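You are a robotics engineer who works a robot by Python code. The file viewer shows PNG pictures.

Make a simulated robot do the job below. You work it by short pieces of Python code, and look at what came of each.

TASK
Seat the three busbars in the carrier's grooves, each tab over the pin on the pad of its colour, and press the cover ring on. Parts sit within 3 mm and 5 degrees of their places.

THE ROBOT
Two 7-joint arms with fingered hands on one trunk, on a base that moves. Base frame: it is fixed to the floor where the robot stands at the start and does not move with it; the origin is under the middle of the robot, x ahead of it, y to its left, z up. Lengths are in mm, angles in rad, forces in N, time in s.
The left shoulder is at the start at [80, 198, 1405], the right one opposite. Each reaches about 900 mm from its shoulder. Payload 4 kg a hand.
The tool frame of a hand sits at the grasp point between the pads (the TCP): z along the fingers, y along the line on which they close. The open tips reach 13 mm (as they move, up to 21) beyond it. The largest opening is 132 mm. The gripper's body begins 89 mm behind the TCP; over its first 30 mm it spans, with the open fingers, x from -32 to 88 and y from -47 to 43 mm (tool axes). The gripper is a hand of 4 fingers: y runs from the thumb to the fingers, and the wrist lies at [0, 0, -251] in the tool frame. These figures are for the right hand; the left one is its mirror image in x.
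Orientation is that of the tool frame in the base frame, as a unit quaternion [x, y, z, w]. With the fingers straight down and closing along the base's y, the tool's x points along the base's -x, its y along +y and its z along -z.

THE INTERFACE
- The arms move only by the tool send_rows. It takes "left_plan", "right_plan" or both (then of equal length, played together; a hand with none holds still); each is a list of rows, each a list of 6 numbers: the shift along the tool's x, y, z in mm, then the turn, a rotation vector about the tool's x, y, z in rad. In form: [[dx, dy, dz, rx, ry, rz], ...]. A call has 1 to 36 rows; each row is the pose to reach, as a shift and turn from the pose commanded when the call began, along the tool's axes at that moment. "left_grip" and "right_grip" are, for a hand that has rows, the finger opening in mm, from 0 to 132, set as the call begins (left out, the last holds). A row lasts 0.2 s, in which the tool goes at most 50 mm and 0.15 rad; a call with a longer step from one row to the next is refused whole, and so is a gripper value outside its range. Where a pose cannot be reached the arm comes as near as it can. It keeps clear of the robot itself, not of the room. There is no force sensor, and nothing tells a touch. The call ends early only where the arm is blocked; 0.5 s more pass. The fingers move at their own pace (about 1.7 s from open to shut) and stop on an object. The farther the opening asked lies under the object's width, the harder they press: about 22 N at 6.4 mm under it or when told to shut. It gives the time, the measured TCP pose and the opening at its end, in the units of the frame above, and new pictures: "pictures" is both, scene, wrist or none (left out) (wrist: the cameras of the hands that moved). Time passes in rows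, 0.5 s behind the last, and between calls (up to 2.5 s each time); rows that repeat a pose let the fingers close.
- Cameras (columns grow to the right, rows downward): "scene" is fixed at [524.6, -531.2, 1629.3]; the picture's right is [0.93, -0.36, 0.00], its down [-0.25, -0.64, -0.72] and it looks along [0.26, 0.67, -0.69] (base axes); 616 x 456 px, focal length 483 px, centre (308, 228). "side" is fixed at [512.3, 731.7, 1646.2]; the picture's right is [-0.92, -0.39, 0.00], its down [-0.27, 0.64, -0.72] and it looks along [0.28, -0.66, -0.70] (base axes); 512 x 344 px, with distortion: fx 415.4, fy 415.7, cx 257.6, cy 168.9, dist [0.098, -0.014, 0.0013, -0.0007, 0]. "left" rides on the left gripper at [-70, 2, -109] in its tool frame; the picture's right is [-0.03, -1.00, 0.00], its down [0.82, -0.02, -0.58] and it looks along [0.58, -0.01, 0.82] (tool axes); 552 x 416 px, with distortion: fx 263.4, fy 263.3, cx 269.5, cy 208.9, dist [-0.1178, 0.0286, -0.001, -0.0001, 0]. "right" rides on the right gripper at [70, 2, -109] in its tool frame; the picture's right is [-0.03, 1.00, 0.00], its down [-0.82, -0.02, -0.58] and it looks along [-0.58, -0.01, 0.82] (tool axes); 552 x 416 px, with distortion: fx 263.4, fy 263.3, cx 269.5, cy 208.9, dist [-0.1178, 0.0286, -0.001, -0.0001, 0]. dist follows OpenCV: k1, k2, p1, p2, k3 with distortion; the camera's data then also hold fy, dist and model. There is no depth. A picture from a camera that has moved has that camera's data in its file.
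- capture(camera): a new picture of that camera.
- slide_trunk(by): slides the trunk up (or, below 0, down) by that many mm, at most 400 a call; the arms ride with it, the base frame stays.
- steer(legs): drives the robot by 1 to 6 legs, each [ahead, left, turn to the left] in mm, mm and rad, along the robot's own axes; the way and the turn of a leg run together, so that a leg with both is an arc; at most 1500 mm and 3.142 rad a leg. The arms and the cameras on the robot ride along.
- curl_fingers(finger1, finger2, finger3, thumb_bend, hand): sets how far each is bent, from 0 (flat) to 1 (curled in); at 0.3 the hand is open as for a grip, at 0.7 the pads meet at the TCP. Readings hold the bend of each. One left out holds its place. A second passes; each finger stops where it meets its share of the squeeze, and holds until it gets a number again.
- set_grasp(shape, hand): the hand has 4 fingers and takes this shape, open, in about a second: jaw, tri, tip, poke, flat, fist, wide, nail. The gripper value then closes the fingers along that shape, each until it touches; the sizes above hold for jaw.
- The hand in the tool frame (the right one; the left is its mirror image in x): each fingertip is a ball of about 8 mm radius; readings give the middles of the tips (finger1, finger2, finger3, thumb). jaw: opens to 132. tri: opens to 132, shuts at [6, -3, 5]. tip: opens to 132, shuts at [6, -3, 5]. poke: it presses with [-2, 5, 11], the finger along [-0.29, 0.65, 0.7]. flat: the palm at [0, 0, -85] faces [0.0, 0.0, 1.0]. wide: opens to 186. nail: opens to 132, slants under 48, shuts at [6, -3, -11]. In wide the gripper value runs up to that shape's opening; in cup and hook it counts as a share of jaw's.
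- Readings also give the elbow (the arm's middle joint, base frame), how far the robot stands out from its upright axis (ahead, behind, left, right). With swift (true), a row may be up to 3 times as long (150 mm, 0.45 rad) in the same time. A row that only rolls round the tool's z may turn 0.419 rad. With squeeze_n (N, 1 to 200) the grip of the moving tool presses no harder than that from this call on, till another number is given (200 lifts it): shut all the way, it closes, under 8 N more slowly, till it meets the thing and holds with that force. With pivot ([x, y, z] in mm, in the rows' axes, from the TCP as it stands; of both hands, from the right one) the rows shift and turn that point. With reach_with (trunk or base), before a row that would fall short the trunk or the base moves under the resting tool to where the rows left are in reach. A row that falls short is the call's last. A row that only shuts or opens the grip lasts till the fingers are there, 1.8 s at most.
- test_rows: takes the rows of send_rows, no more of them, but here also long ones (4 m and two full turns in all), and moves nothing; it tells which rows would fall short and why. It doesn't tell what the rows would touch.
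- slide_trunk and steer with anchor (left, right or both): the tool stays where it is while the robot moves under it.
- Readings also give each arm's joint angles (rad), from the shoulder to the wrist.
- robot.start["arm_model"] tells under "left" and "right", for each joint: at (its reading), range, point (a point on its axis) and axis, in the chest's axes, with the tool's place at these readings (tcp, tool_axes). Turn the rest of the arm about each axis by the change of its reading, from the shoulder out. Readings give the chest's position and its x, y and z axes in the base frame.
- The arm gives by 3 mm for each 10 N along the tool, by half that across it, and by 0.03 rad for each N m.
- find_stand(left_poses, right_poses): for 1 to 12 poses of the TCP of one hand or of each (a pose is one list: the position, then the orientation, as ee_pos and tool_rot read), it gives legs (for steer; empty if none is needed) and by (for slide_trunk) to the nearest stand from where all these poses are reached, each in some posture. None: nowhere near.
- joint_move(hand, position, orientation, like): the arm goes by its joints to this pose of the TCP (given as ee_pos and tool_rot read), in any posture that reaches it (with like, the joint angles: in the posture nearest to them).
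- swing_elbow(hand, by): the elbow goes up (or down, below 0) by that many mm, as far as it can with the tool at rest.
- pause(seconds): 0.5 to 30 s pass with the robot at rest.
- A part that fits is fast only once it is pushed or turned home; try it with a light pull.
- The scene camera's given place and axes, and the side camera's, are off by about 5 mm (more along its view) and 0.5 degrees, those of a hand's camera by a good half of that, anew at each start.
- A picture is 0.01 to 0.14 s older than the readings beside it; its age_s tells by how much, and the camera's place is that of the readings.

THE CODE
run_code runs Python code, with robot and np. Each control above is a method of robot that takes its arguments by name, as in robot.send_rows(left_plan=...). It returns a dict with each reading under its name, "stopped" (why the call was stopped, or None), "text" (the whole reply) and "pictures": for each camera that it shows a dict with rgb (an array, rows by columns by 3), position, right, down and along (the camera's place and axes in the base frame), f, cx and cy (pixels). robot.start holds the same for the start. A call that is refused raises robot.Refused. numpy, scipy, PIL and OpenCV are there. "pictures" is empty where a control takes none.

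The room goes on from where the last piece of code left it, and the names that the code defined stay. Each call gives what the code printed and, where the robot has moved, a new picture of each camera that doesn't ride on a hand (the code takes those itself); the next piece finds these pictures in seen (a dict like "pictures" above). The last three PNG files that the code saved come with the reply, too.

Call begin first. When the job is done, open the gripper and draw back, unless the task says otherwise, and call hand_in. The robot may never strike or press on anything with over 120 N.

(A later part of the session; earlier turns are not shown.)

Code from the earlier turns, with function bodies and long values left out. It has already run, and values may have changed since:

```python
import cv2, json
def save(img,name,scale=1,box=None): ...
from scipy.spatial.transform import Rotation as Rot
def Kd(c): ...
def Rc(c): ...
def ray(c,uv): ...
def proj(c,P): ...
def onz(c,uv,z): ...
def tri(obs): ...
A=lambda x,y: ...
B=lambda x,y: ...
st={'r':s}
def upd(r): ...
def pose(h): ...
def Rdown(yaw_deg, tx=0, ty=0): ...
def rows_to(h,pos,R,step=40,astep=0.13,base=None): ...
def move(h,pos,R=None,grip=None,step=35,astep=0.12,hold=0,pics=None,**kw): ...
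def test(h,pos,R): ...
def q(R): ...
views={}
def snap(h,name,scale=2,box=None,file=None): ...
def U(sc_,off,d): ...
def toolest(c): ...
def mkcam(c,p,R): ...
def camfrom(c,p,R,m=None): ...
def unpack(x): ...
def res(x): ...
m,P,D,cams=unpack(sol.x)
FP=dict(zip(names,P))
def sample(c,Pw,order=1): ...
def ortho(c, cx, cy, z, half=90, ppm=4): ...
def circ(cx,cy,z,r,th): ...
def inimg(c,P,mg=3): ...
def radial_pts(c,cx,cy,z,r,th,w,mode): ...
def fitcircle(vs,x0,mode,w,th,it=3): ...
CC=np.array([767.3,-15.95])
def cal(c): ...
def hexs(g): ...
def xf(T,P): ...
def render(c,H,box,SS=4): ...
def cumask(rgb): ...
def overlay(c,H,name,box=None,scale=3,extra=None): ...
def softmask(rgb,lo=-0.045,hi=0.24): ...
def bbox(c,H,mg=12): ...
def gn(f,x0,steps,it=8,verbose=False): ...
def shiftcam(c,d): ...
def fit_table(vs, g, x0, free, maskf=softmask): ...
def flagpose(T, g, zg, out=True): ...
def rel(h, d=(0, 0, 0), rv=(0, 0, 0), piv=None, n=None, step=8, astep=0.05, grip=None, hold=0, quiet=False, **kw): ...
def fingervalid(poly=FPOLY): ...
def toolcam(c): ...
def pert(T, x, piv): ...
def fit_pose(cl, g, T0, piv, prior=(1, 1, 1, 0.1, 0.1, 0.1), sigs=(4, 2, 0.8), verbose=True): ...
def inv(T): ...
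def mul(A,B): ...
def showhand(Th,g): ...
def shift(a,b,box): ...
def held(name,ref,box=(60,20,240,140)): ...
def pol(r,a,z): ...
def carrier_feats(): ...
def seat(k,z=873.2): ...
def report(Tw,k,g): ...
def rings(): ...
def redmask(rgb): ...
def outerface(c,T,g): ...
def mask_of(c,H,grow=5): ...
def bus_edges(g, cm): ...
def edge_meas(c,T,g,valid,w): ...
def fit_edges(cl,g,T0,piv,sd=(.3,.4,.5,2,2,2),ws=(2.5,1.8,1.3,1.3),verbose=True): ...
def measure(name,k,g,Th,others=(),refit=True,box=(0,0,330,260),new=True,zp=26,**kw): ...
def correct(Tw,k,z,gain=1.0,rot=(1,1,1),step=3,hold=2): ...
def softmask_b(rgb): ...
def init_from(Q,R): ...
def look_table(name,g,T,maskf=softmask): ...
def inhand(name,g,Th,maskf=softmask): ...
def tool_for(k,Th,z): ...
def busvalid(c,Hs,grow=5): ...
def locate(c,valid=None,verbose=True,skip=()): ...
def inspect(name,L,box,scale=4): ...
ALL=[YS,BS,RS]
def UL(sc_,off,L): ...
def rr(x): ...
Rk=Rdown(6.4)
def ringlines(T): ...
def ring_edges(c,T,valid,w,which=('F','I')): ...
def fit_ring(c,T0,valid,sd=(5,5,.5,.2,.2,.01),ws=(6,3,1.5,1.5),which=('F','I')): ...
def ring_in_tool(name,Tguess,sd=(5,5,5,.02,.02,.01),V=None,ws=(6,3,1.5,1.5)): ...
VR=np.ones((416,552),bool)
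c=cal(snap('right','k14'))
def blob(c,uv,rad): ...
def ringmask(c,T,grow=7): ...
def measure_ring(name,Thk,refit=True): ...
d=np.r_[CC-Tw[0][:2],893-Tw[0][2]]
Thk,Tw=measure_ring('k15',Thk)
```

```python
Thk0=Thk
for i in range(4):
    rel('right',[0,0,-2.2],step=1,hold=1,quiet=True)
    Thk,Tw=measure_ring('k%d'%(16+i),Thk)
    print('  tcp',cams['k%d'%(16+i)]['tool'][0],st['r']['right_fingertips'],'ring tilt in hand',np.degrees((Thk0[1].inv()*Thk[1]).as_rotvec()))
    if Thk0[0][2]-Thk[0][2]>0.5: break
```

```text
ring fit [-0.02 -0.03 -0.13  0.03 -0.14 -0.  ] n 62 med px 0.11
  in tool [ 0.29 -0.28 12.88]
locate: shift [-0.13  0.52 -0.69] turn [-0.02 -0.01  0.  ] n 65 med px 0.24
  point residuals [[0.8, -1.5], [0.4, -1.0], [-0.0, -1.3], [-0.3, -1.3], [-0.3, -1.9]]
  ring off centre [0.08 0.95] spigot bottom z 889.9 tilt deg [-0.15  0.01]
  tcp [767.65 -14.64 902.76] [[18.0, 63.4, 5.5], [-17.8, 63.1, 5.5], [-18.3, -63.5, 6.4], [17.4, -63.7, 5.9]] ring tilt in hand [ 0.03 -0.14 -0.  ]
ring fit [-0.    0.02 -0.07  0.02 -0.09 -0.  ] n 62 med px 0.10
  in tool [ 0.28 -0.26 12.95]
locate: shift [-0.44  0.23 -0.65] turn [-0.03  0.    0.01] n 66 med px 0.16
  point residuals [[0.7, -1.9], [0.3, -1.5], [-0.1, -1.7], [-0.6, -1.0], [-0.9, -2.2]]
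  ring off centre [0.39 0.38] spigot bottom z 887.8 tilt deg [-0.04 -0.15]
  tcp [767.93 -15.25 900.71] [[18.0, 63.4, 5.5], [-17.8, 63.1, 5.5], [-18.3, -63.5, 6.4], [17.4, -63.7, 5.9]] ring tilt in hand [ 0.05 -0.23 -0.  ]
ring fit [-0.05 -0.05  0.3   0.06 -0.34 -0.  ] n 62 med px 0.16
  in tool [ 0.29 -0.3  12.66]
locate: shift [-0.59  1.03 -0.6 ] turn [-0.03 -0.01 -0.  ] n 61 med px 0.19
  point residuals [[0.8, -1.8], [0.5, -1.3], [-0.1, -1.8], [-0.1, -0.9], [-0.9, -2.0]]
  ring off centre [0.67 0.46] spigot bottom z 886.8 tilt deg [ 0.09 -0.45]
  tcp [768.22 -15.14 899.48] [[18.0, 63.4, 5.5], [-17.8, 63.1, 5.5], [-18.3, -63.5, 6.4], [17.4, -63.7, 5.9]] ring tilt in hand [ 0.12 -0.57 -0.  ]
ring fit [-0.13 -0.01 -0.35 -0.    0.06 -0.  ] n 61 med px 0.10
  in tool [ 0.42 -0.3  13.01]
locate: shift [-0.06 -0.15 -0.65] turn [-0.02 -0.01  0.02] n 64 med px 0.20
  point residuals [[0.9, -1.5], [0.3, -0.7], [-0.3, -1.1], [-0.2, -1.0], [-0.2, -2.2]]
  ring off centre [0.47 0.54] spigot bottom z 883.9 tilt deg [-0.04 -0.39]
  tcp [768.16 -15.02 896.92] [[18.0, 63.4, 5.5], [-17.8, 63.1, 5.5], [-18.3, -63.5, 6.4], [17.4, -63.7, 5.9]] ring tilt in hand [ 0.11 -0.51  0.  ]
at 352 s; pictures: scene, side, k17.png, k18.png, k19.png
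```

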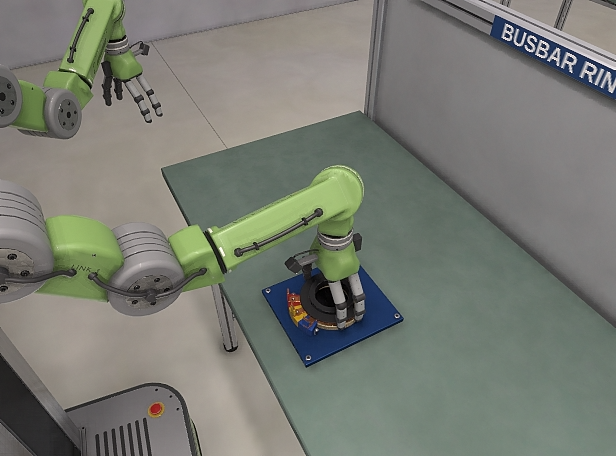

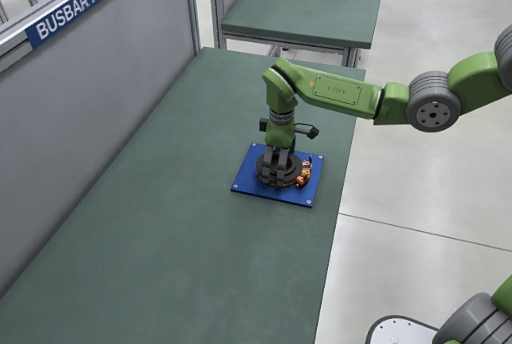

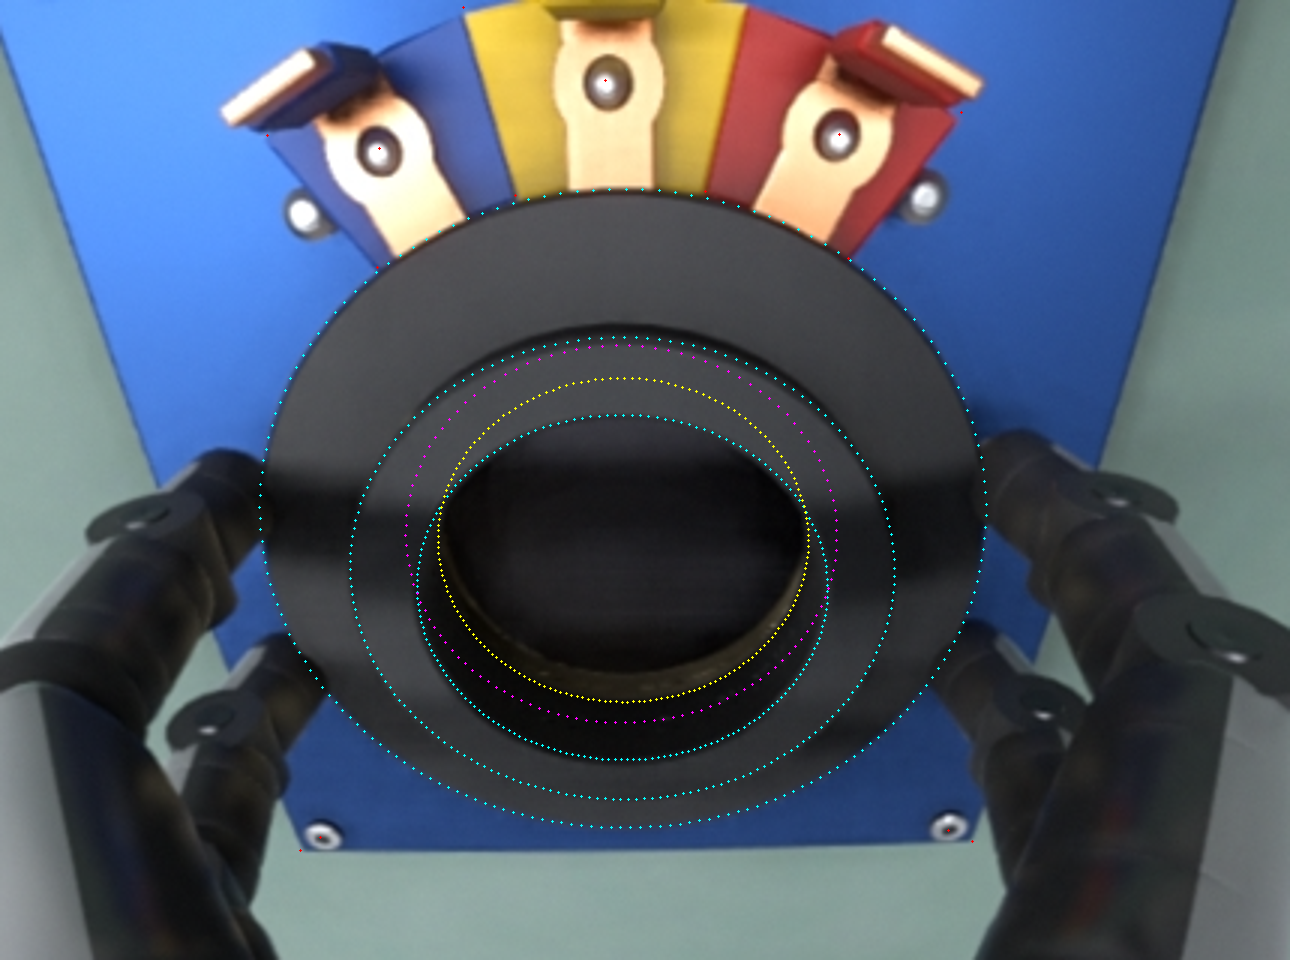

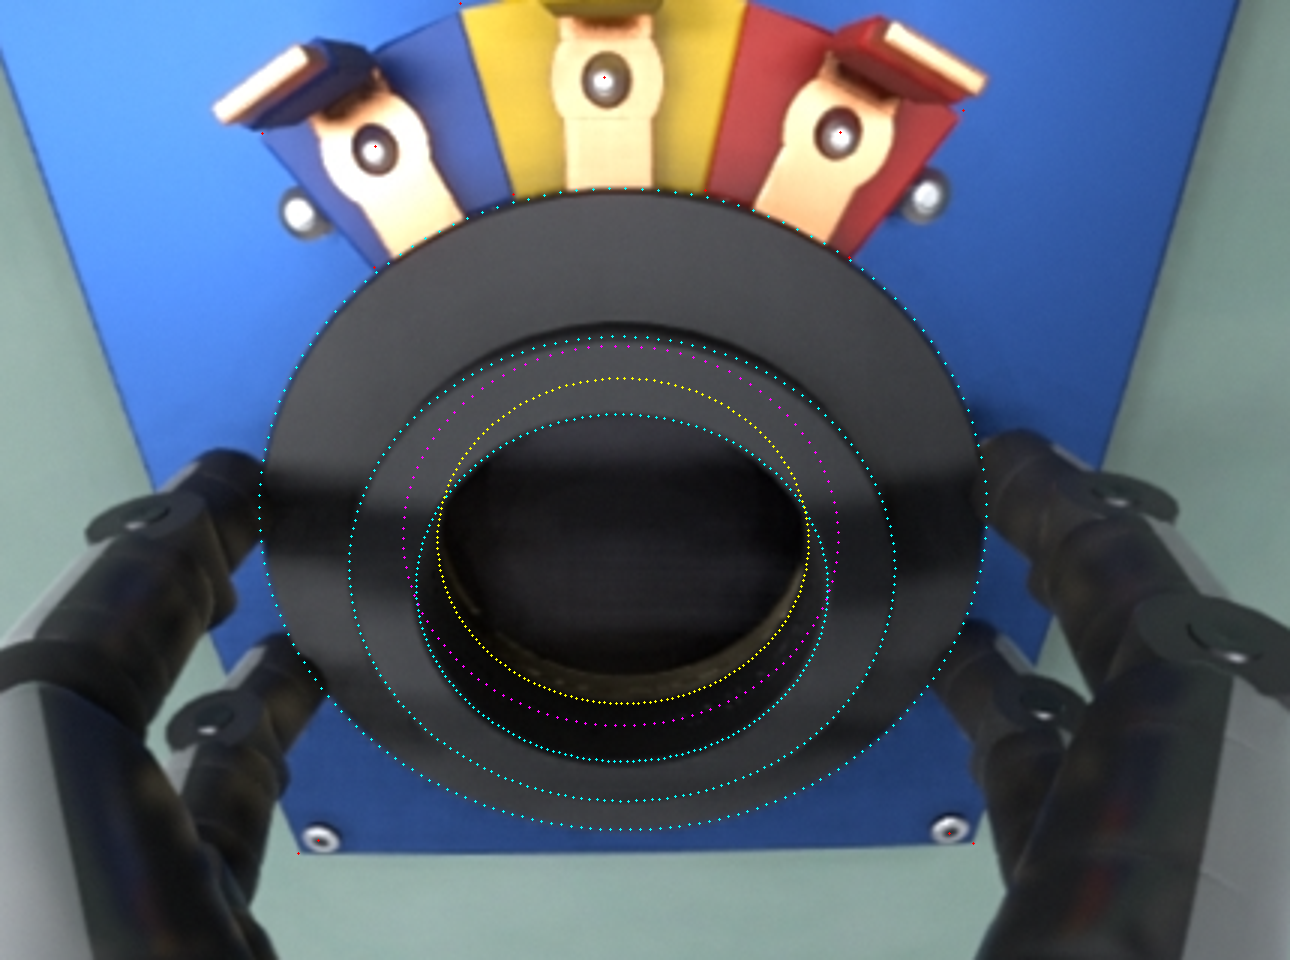

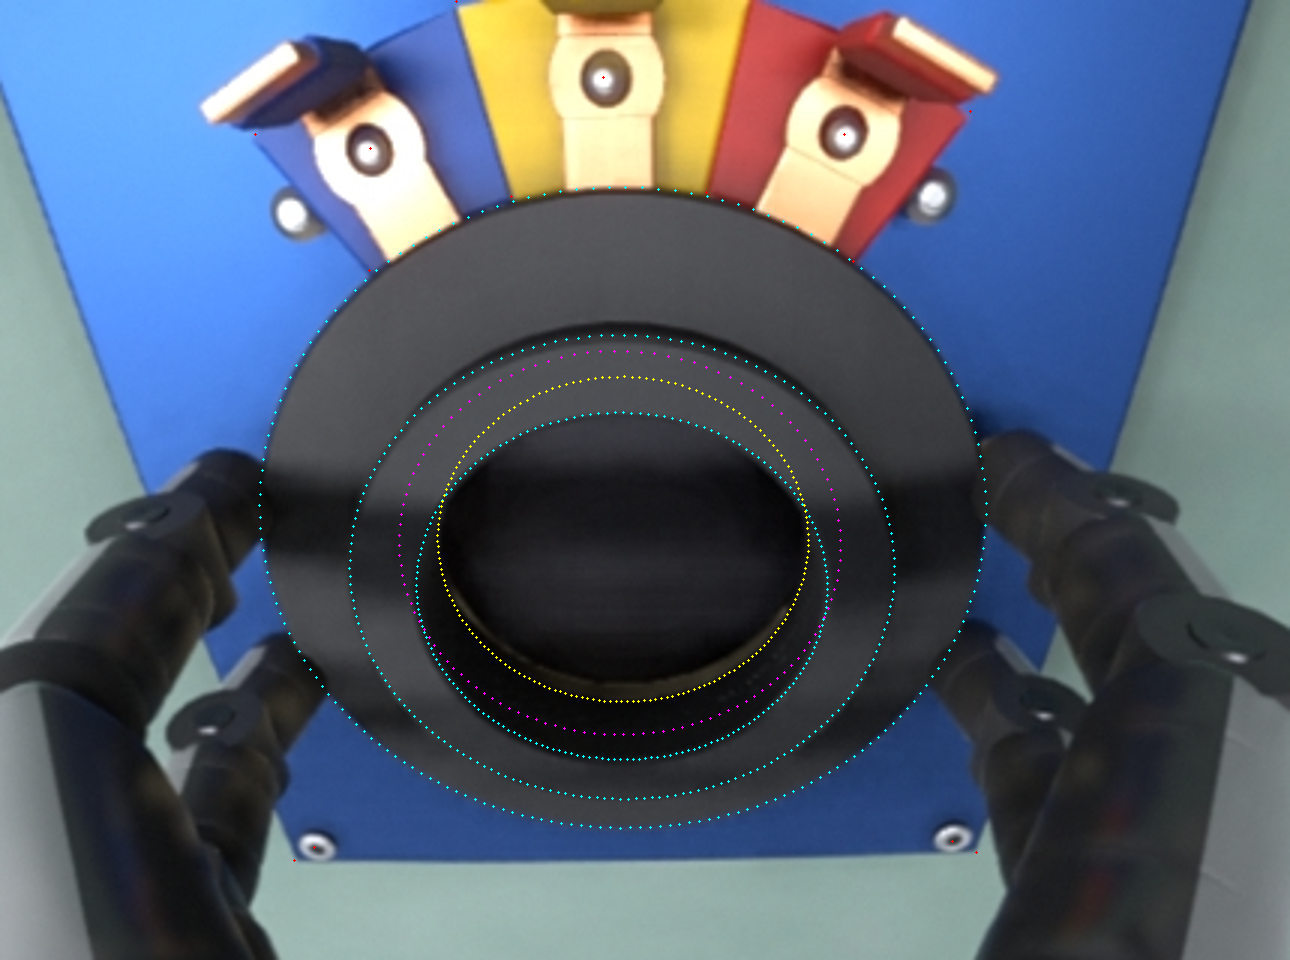

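```python
rel('right',[0,0,-1.6],step=1,hold=1,quiet=True)
Thk,Tw=measure_ring('k20',Thk)
rel('right',grip=132,hold=4,squeeze_n=200)
rel('right',[0,0,45],step=6)
def lowview(name,Tk):
    c=cal(snap('right',name))
    V=~ringmask(c,Tk);V[140:,:140]=False;V[140:,400:]=False;V[205:,:160]=False;V[205:,380:]=False
    for T,g in ALL: V&=~mask_of(c,xf(T,hexs(g))[-2:],5)
    c=locate(c,V,skip=('ridge','outer'));cams[name]=c;return c
Tk=(np.r_[CC,882.4],Rot.identity())
move('right',[790,-40,950],Rdown(60))
pv=np.array([785,-75,915]);Rv=Rdown(100,0,-45)
test('right',pv,Rv)
```

```text
ring fit [ 0.22 -0.02 -0.14 -0.05  0.18  0.  ] n 62 med px 0.10
  in tool [ 0.24 -0.35 13.15]
locate: shift [-0.55  0.36 -0.37] turn [-0.02 -0.02  0.01] n 62 med px 0.16
  point residuals [[0.7, -2.0], [0.4, -1.5], [-0.0, -1.7], [-0.3, -1.0], [-0.8, -1.5]]
  ring off centre [0.33 0.69] spigot bottom z 881.9 tilt deg [-0.16 -0.2 ]
right at [768.  -14.8 895.8] w 131.1 [[17.9, 73.8, 4.7], [-18.6, 74.0, 5.2], [-17.7, -73.9, 5.5], [17.5, -74.3, 5.7]]
right at [767.9 -16.2 939.7] w 131.1 [[17.9, 73.8, 4.7], [-18.6, 74.0, 5.2], [-17.7, -73.9, 5.5], [17.5, -74.3, 5.7]]
right at [789.8 -39.1 950.3] err [-0.2  0.9  0.3] rot err deg [-0.06  0.1   0.1 ] w 131.1
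right hand would fall short: row 3, 4 (row 3: joint 5 at its end (1 is at the shoulder); short by 6.0 mm and 0.122 rad; the last pose is in reach with the trunk moved by -150.0 mm; with reach_with the robot looks for a place from which the rows are in reach)
right fingertips at the last pose, as now bent (base frame): [[713.0, -97.0, 899.0], [709.0, -72.0, 924.0], [855.0, -46.0, 925.0], [859.0, -71.0, 900.0]]
at 359 s; pictures: scene, side, k20.png
```

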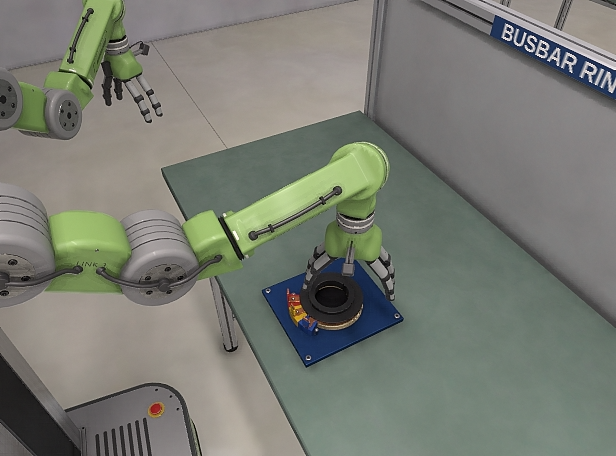

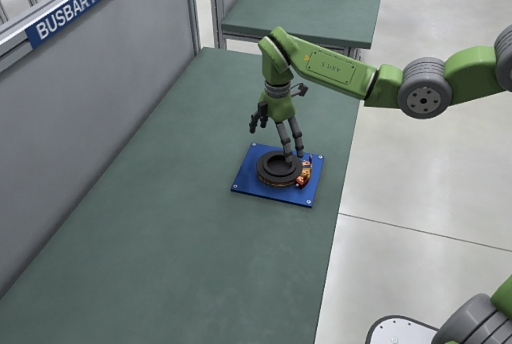

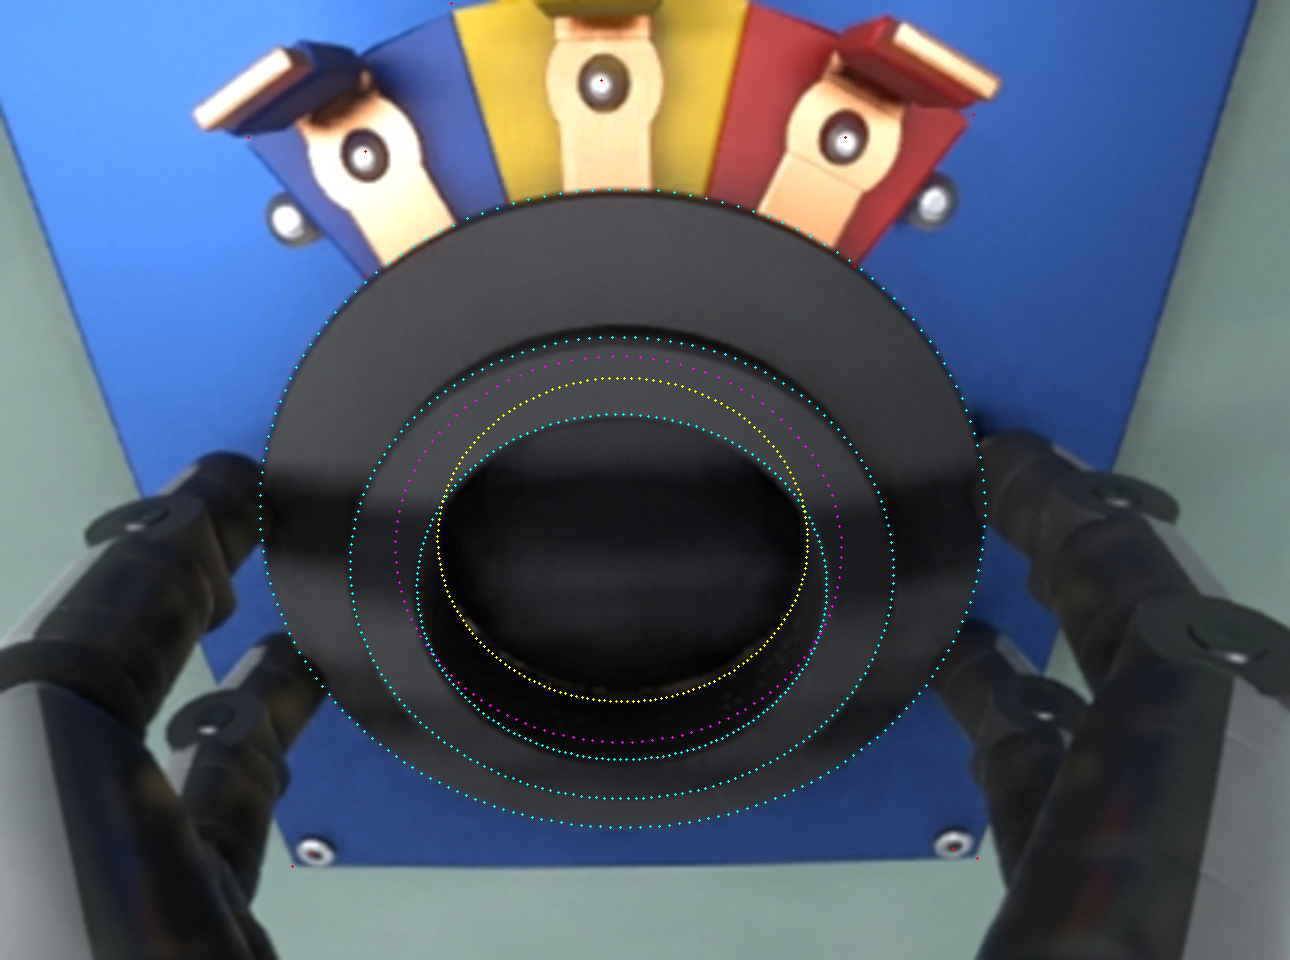

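```python
move('right',[740,0,960],Rdown(-20))
Rv=Rdown(-65,0,-50);pv=np.r_[CC+95*np.array([np.cos(np.radians(115)),np.sin(np.radians(115))]),925]
test('right',pv,Rv)
Rv2=Rdown(6.4,0,-48);pv2=np.array([660,-28,918])
test('right',pv2,Rv2)
```

```text
right at [739.3   0.2 961.4] err [-0.7  0.2  1.4] rot err deg [ 0.07 -0.25 -0.15] w 131.1
every row is in reach
right fingertips at the last pose, as now bent (base frame): [[791.0, 108.0, 908.0], [801.0, 87.0, 935.0], [667.0, 25.0, 935.0], [657.0, 46.0, 907.0]]
every row is in reach
right fingertips at the last pose, as now bent (base frame): [[644.0, 45.0, 901.0], [668.0, 47.0, 927.0], [684.0, -100.0, 927.0], [660.0, -103.0, 900.0]]
at 362 s; pictures: scene, side
```

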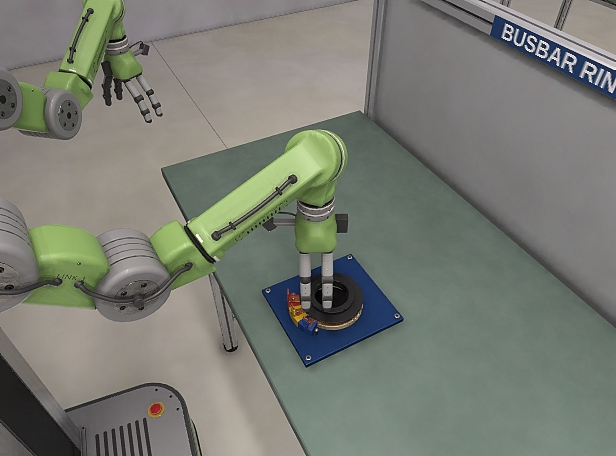

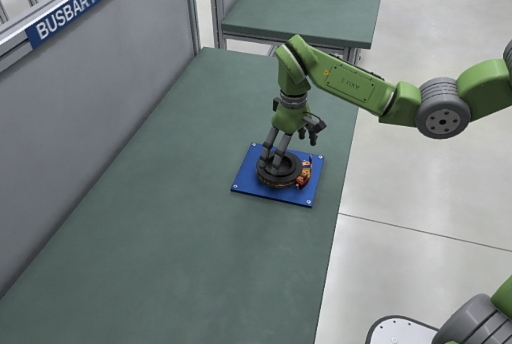

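```python
def sideview(name):
    move('right',[740,40,965],Rdown(-65))
    move('right',pv+[0,0,40],Rv)
    move('right',pv+[0,0,-5],Rv,step=12,hold=2)
    c=lowview(name,Tk)
    overlay(c,None,name+'.png',(170,100,380,250),6,extra=ringlines(Tk)[:3]+[(circ(*CC,879.65,61.1,np.radians(np.arange(30,150,2.))),(255,0,255))])
    save(c['rgb'],name+'b.png',6,(170,100,380,250))
    move('right',pv+[0,0,40],Rv,step=15)
    move('right',[740,40,965],Rdown(-65))
    return c
c=sideview('k21');print(c['position'])
```

```text
right at [739.8  40.1 964.3] err [-0.2  0.1 -0.7] rot err deg [-0.16 -0.04  0.  ] w 131.1
right at [727.9  70.7 964.9] err [ 0.75  0.55 -0.1 ] rot err deg [0.12 0.07 0.21] w 131.1
right at [726.4  71.1 919.3] err [-0.75  0.95 -0.7 ] rot err deg [0.15 0.12 0.13] w 131.1
locate: shift [-0.   -0.   -0.27] turn [ 0.    0.01 -0.01] n 24 med px 0.10
right at [726.9  69.5 966.1] err [-0.25 -0.65  1.1 ] rot err deg [ 0.28 -0.15 -0.13] w 131.1
right at [740.9  38.5 965. ] err [ 0.9 -1.5  0. ] rot err deg [-0.41 -0.01 -0.25] w 131.1
[675.22 188.43 934.42]
at 370 s; pictures: scene, side, k21.png, k21b.png
```

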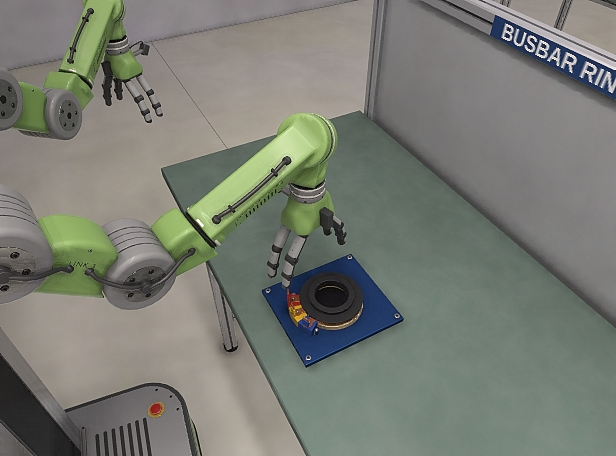

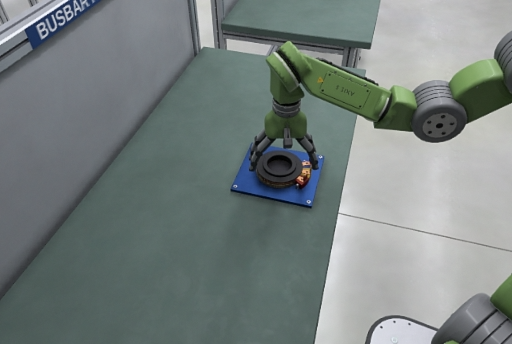

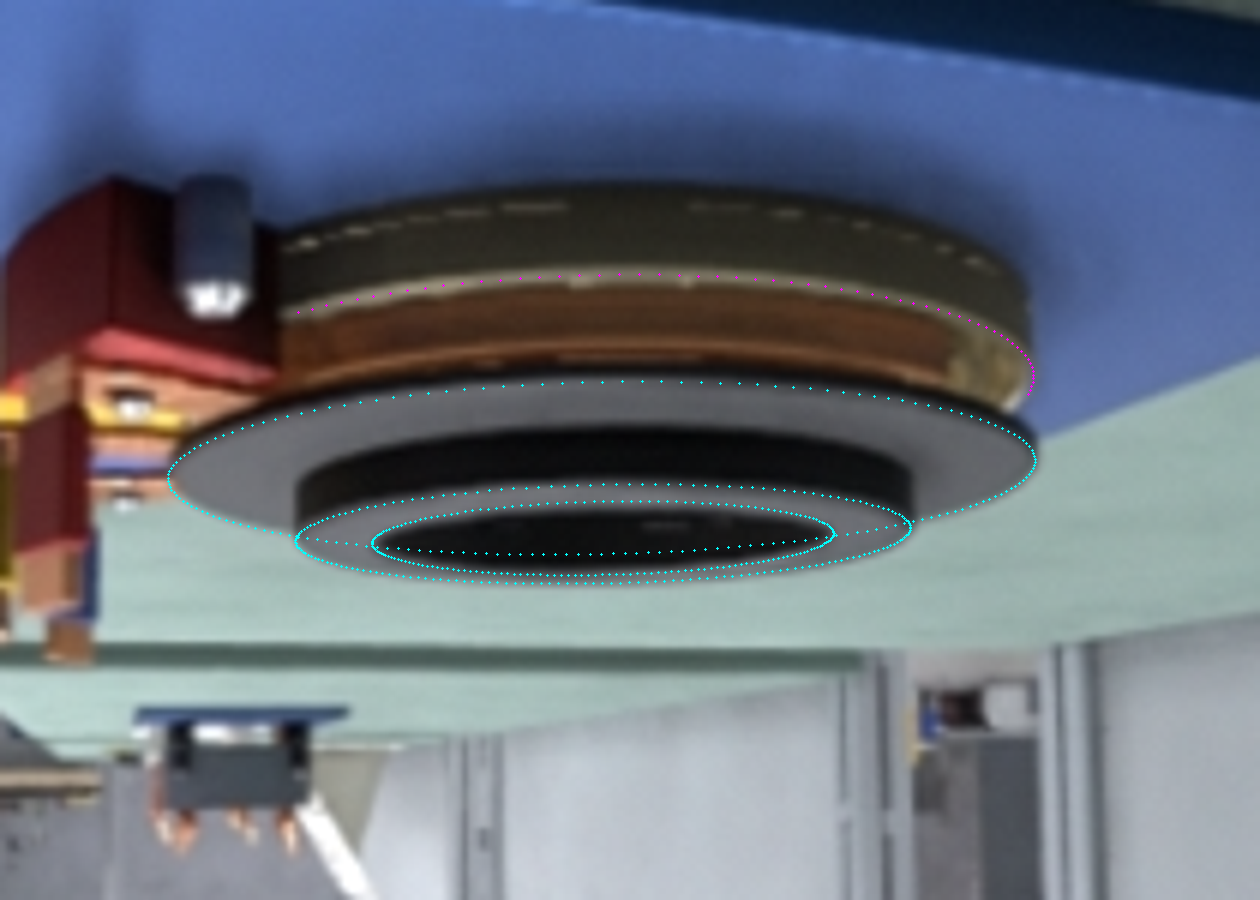

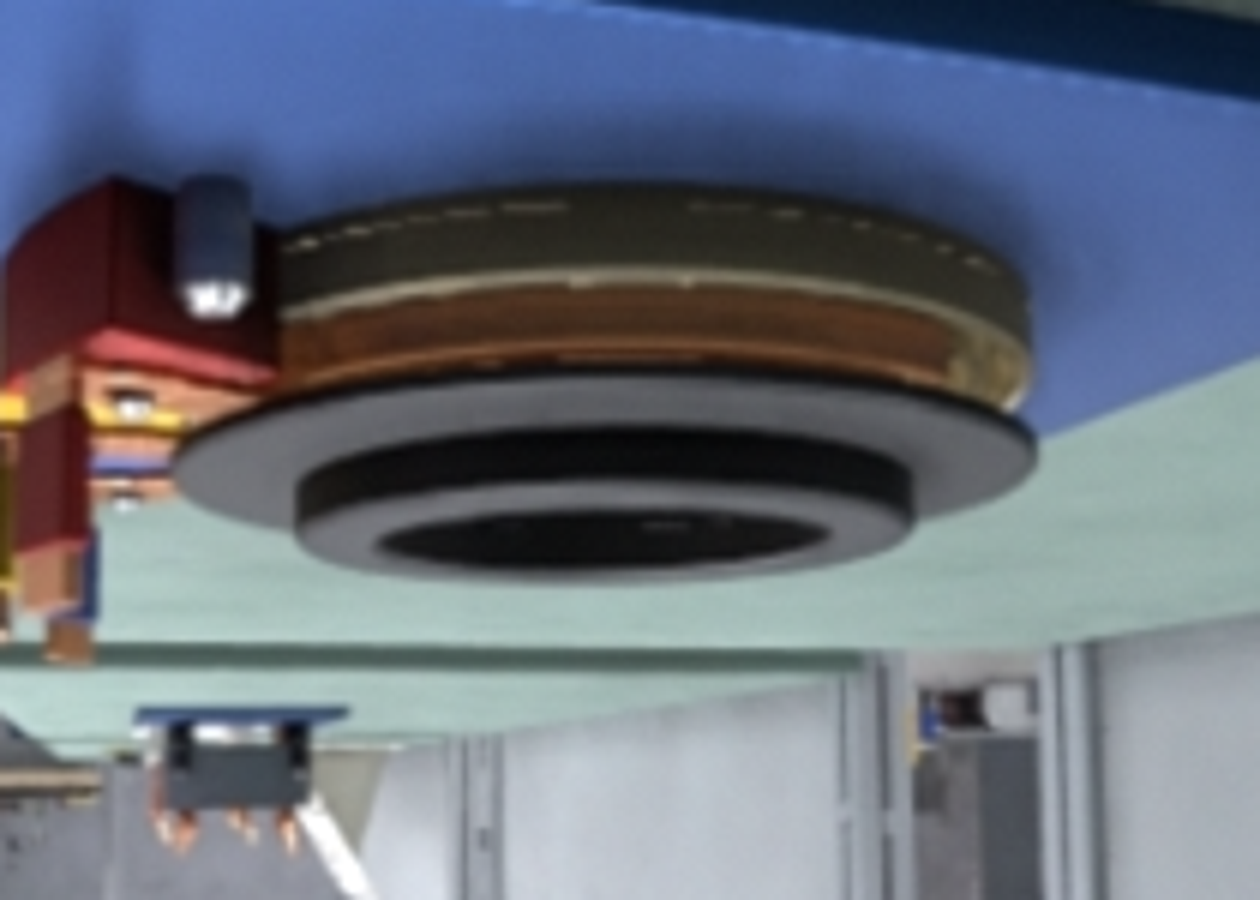

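```python
move('right',[CC[0],CC[1],950],Rk,grip=52,hold=4)
move('right',[CC[0],CC[1],920],Rk,step=8,hold=1)
c=cal(snap('right','k22'));p0=c['tool'][0];print(p0,c['tips'])
rel('right',[CC[0]-p0[0],CC[1]-p0[1],-6],step=2,hold=1,quiet=True)
zc=p0[2]-6
for i in range(7):
    r=rel('right',[0,0,-3],step=1.5,hold=1,quiet=True);zc-=3
    c=cal(snap('right','k23'));z=c['tool'][0][2]
    print('cmd %.1f tcp %.1f force ~%.0f N'%(zc,z,(z-zc)/0.3),c['tool'][0][:2],c['tips'].tolist())
    if r['stopped'] or (z-zc)/0.3>42: break
overlay(c,None,'k23.png',(60,0,490,320),3,extra=ringlines(Tk)+[(xf(c['tool'],c['tips']),(255,0,0))]);
```

```text
right at [766.  -15.9 949.9] err [-1.3   0.05 -0.1 ] rot err deg [-0.01  0.23 -0.09] w 50.7
right at [769.  -16.4 919.8] err [ 1.7  -0.45 -0.2 ] rot err deg [ 0.24 -0.22  0.37] w 50.7
[769.25 -15.56 919.07] [[ 17.9  34.1   4.3]
 [-18.8  33.    4.4]
 [-18.2 -32.4   5.6]
 [ 18.2 -34.3   5.1]]
cmd 910.1 tcp 915.4 force ~18 N [767.47 -14.98] [[17.6, 33.0, 5.1], [-17.8, 33.0, 4.5], [-17.4, -34.7, 4.6], [18.2, -33.1, 4.8]]
cmd 907.1 tcp 915.3 force ~28 N [767.48 -15.05] [[18.1, 33.5, 5.3], [-17.8, 33.0, 4.5], [-17.4, -34.7, 4.6], [18.7, -34.0, 4.8]]
cmd 904.1 tcp 915.5 force ~38 N [767.36 -15.81] [[19.1, 32.6, 5.0], [-17.8, 33.0, 4.5], [-17.4, -34.7, 4.6], [18.5, -35.2, 5.7]]
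cmd 901.1 tcp 914.2 force ~44 N [767.09 -16.32] [[17.0, 34.2, 4.7], [-17.8, 33.0, 4.5], [-17.4, -34.7, 4.6], [19.4, -33.6, 4.7]]
at 380 s; pictures: scene, side, k22.png, k23.png
```

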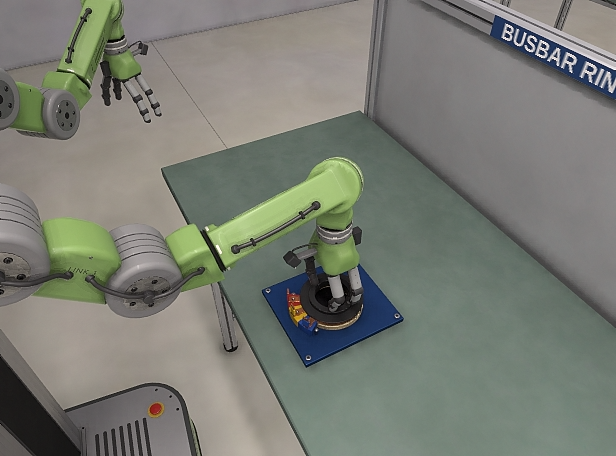

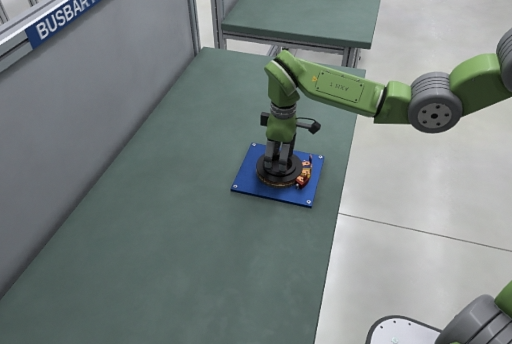

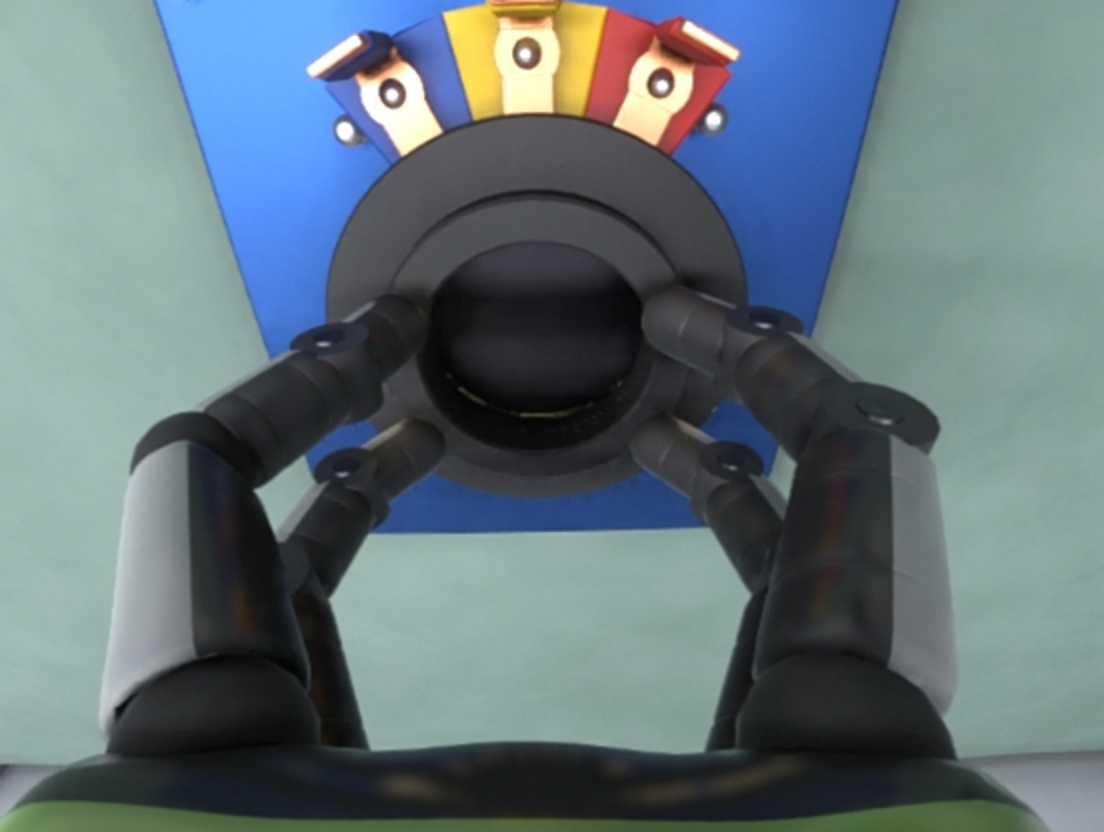

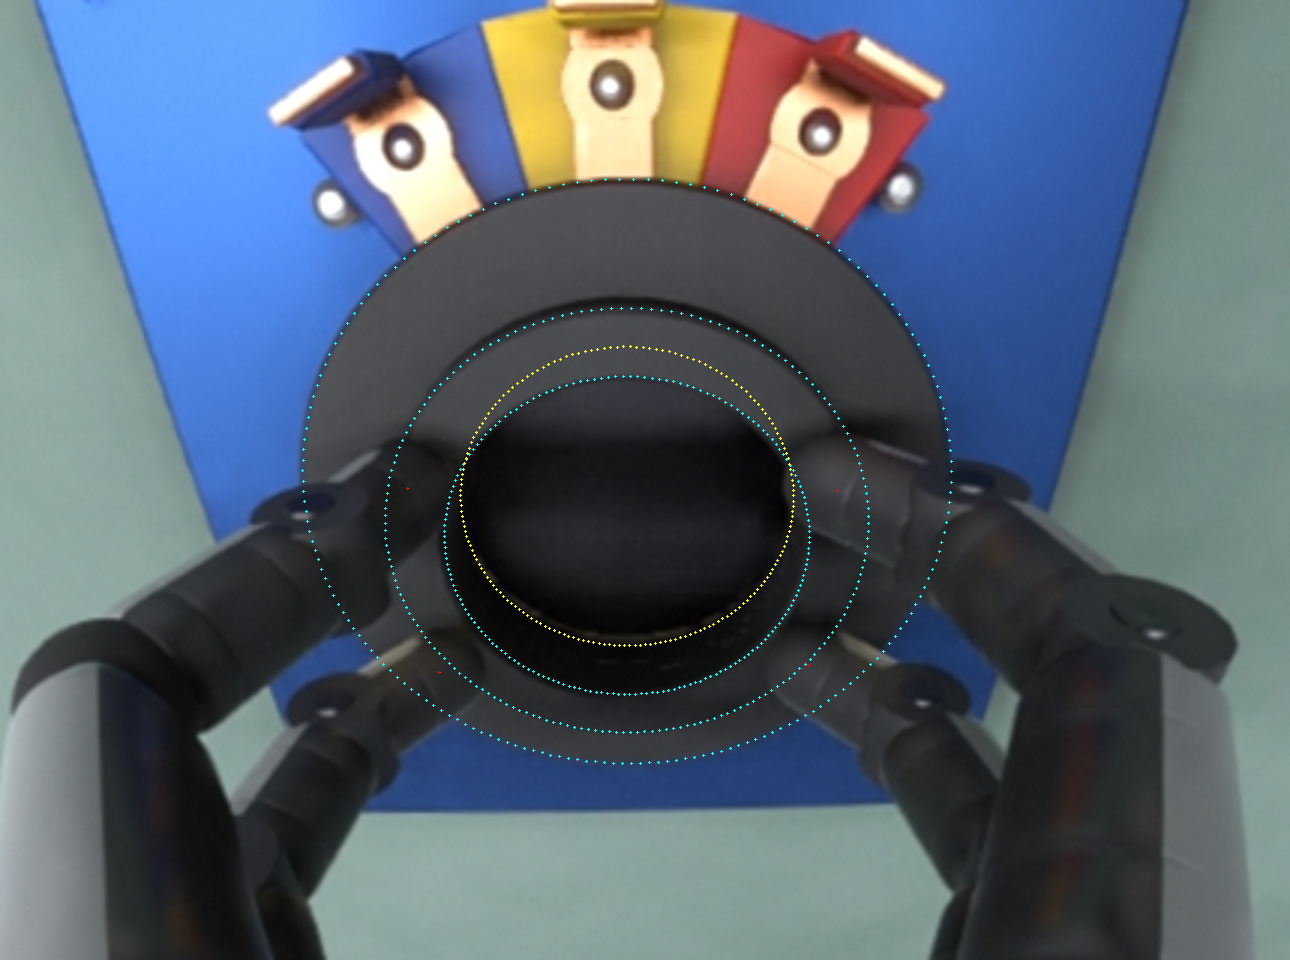

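```python
r=rel('right',[0,0,-3.5],step=1.2,hold=4,quiet=True);zc-=3.5
c=cal(snap('right','k24'));z=c['tool'][0][2];print('cmd %.1f tcp %.1f force ~%.0f N'%(zc,z,(z-zc)/0.3))
rel('right',[0,0,22],step=4)
rel('right',[0,0,30],step=10)
rel('right',grip=132,hold=4)
c=sideview('k25')
save(np.vstack([views[n]['rgb'][120:215,170:380] for n in ('k21','k25')]),'cmp.png',6)
for bx in [(195,125,220,160),(240,128,320,150),(230,168,315,200),(320,160,350,190)]: print(bx,shift('k21','k25',bx))
```

```text
cmd 897.6 tcp 914.5 force ~56 N
right at [766.1 -15.8 921.7] w 52.5 [[17.7, 34.8, 4.7], [-17.8, 33.0, 4.5], [-18.2, -34.5, 4.9], [19.1, -33.3, 4.5]]
right at [767.3 -14.8 951.9] w 52.1 [[18.1, 34.0, 4.9], [-17.8, 33.0, 4.5], [-18.2, -34.5, 4.9], [19.1, -33.3, 4.5]]
right at [767.2 -16.3 950.8] w 131.9 [[18.0, 73.6, 6.1], [-18.2, 73.8, 5.6], [-17.5, -73.7, 5.9], [18.1, -74.4, 5.1]]
right at [739.4  40.6 965.8] err [-0.6  0.6  0.8] rot err deg [-0.41 -0.01 -0.5 ] w 131.9
right at [726.6  71.6 965.4] err [-0.55  1.45  0.4 ] rot err deg [ 0.37 -0.03  0.47] w 131.9
right at [727.5  69.1 918.9] err [ 0.35 -1.05 -1.1 ] rot err deg [-0.06  0.19 -0.23] w 131.9
locate: shift [ 0.44  0.05 -0.24] turn [ 0.   -0.01  0.  ] n 17 med px 0.10
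right at [728.4  69.6 965.1] err [ 1.25 -0.55  0.1 ] rot err deg [ 0.1  -0.15 -0.05] w 131.9
right at [739.3  41.1 964.3] err [-0.7  1.1 -0.7] rot err deg [-0.25  0.03  0.07] w 131.9
(195, 125, 220, 160) [-1.11  1.79]
(240, 128, 320, 150) [-1.27  1.76]
(230, 168, 315, 200) [-0.09  1.9 ]
(320, 160, 350, 190) [0.09 1.99]
at 396 s; pictures: scene, side, k25.png, k25b.png, cmp.png
```

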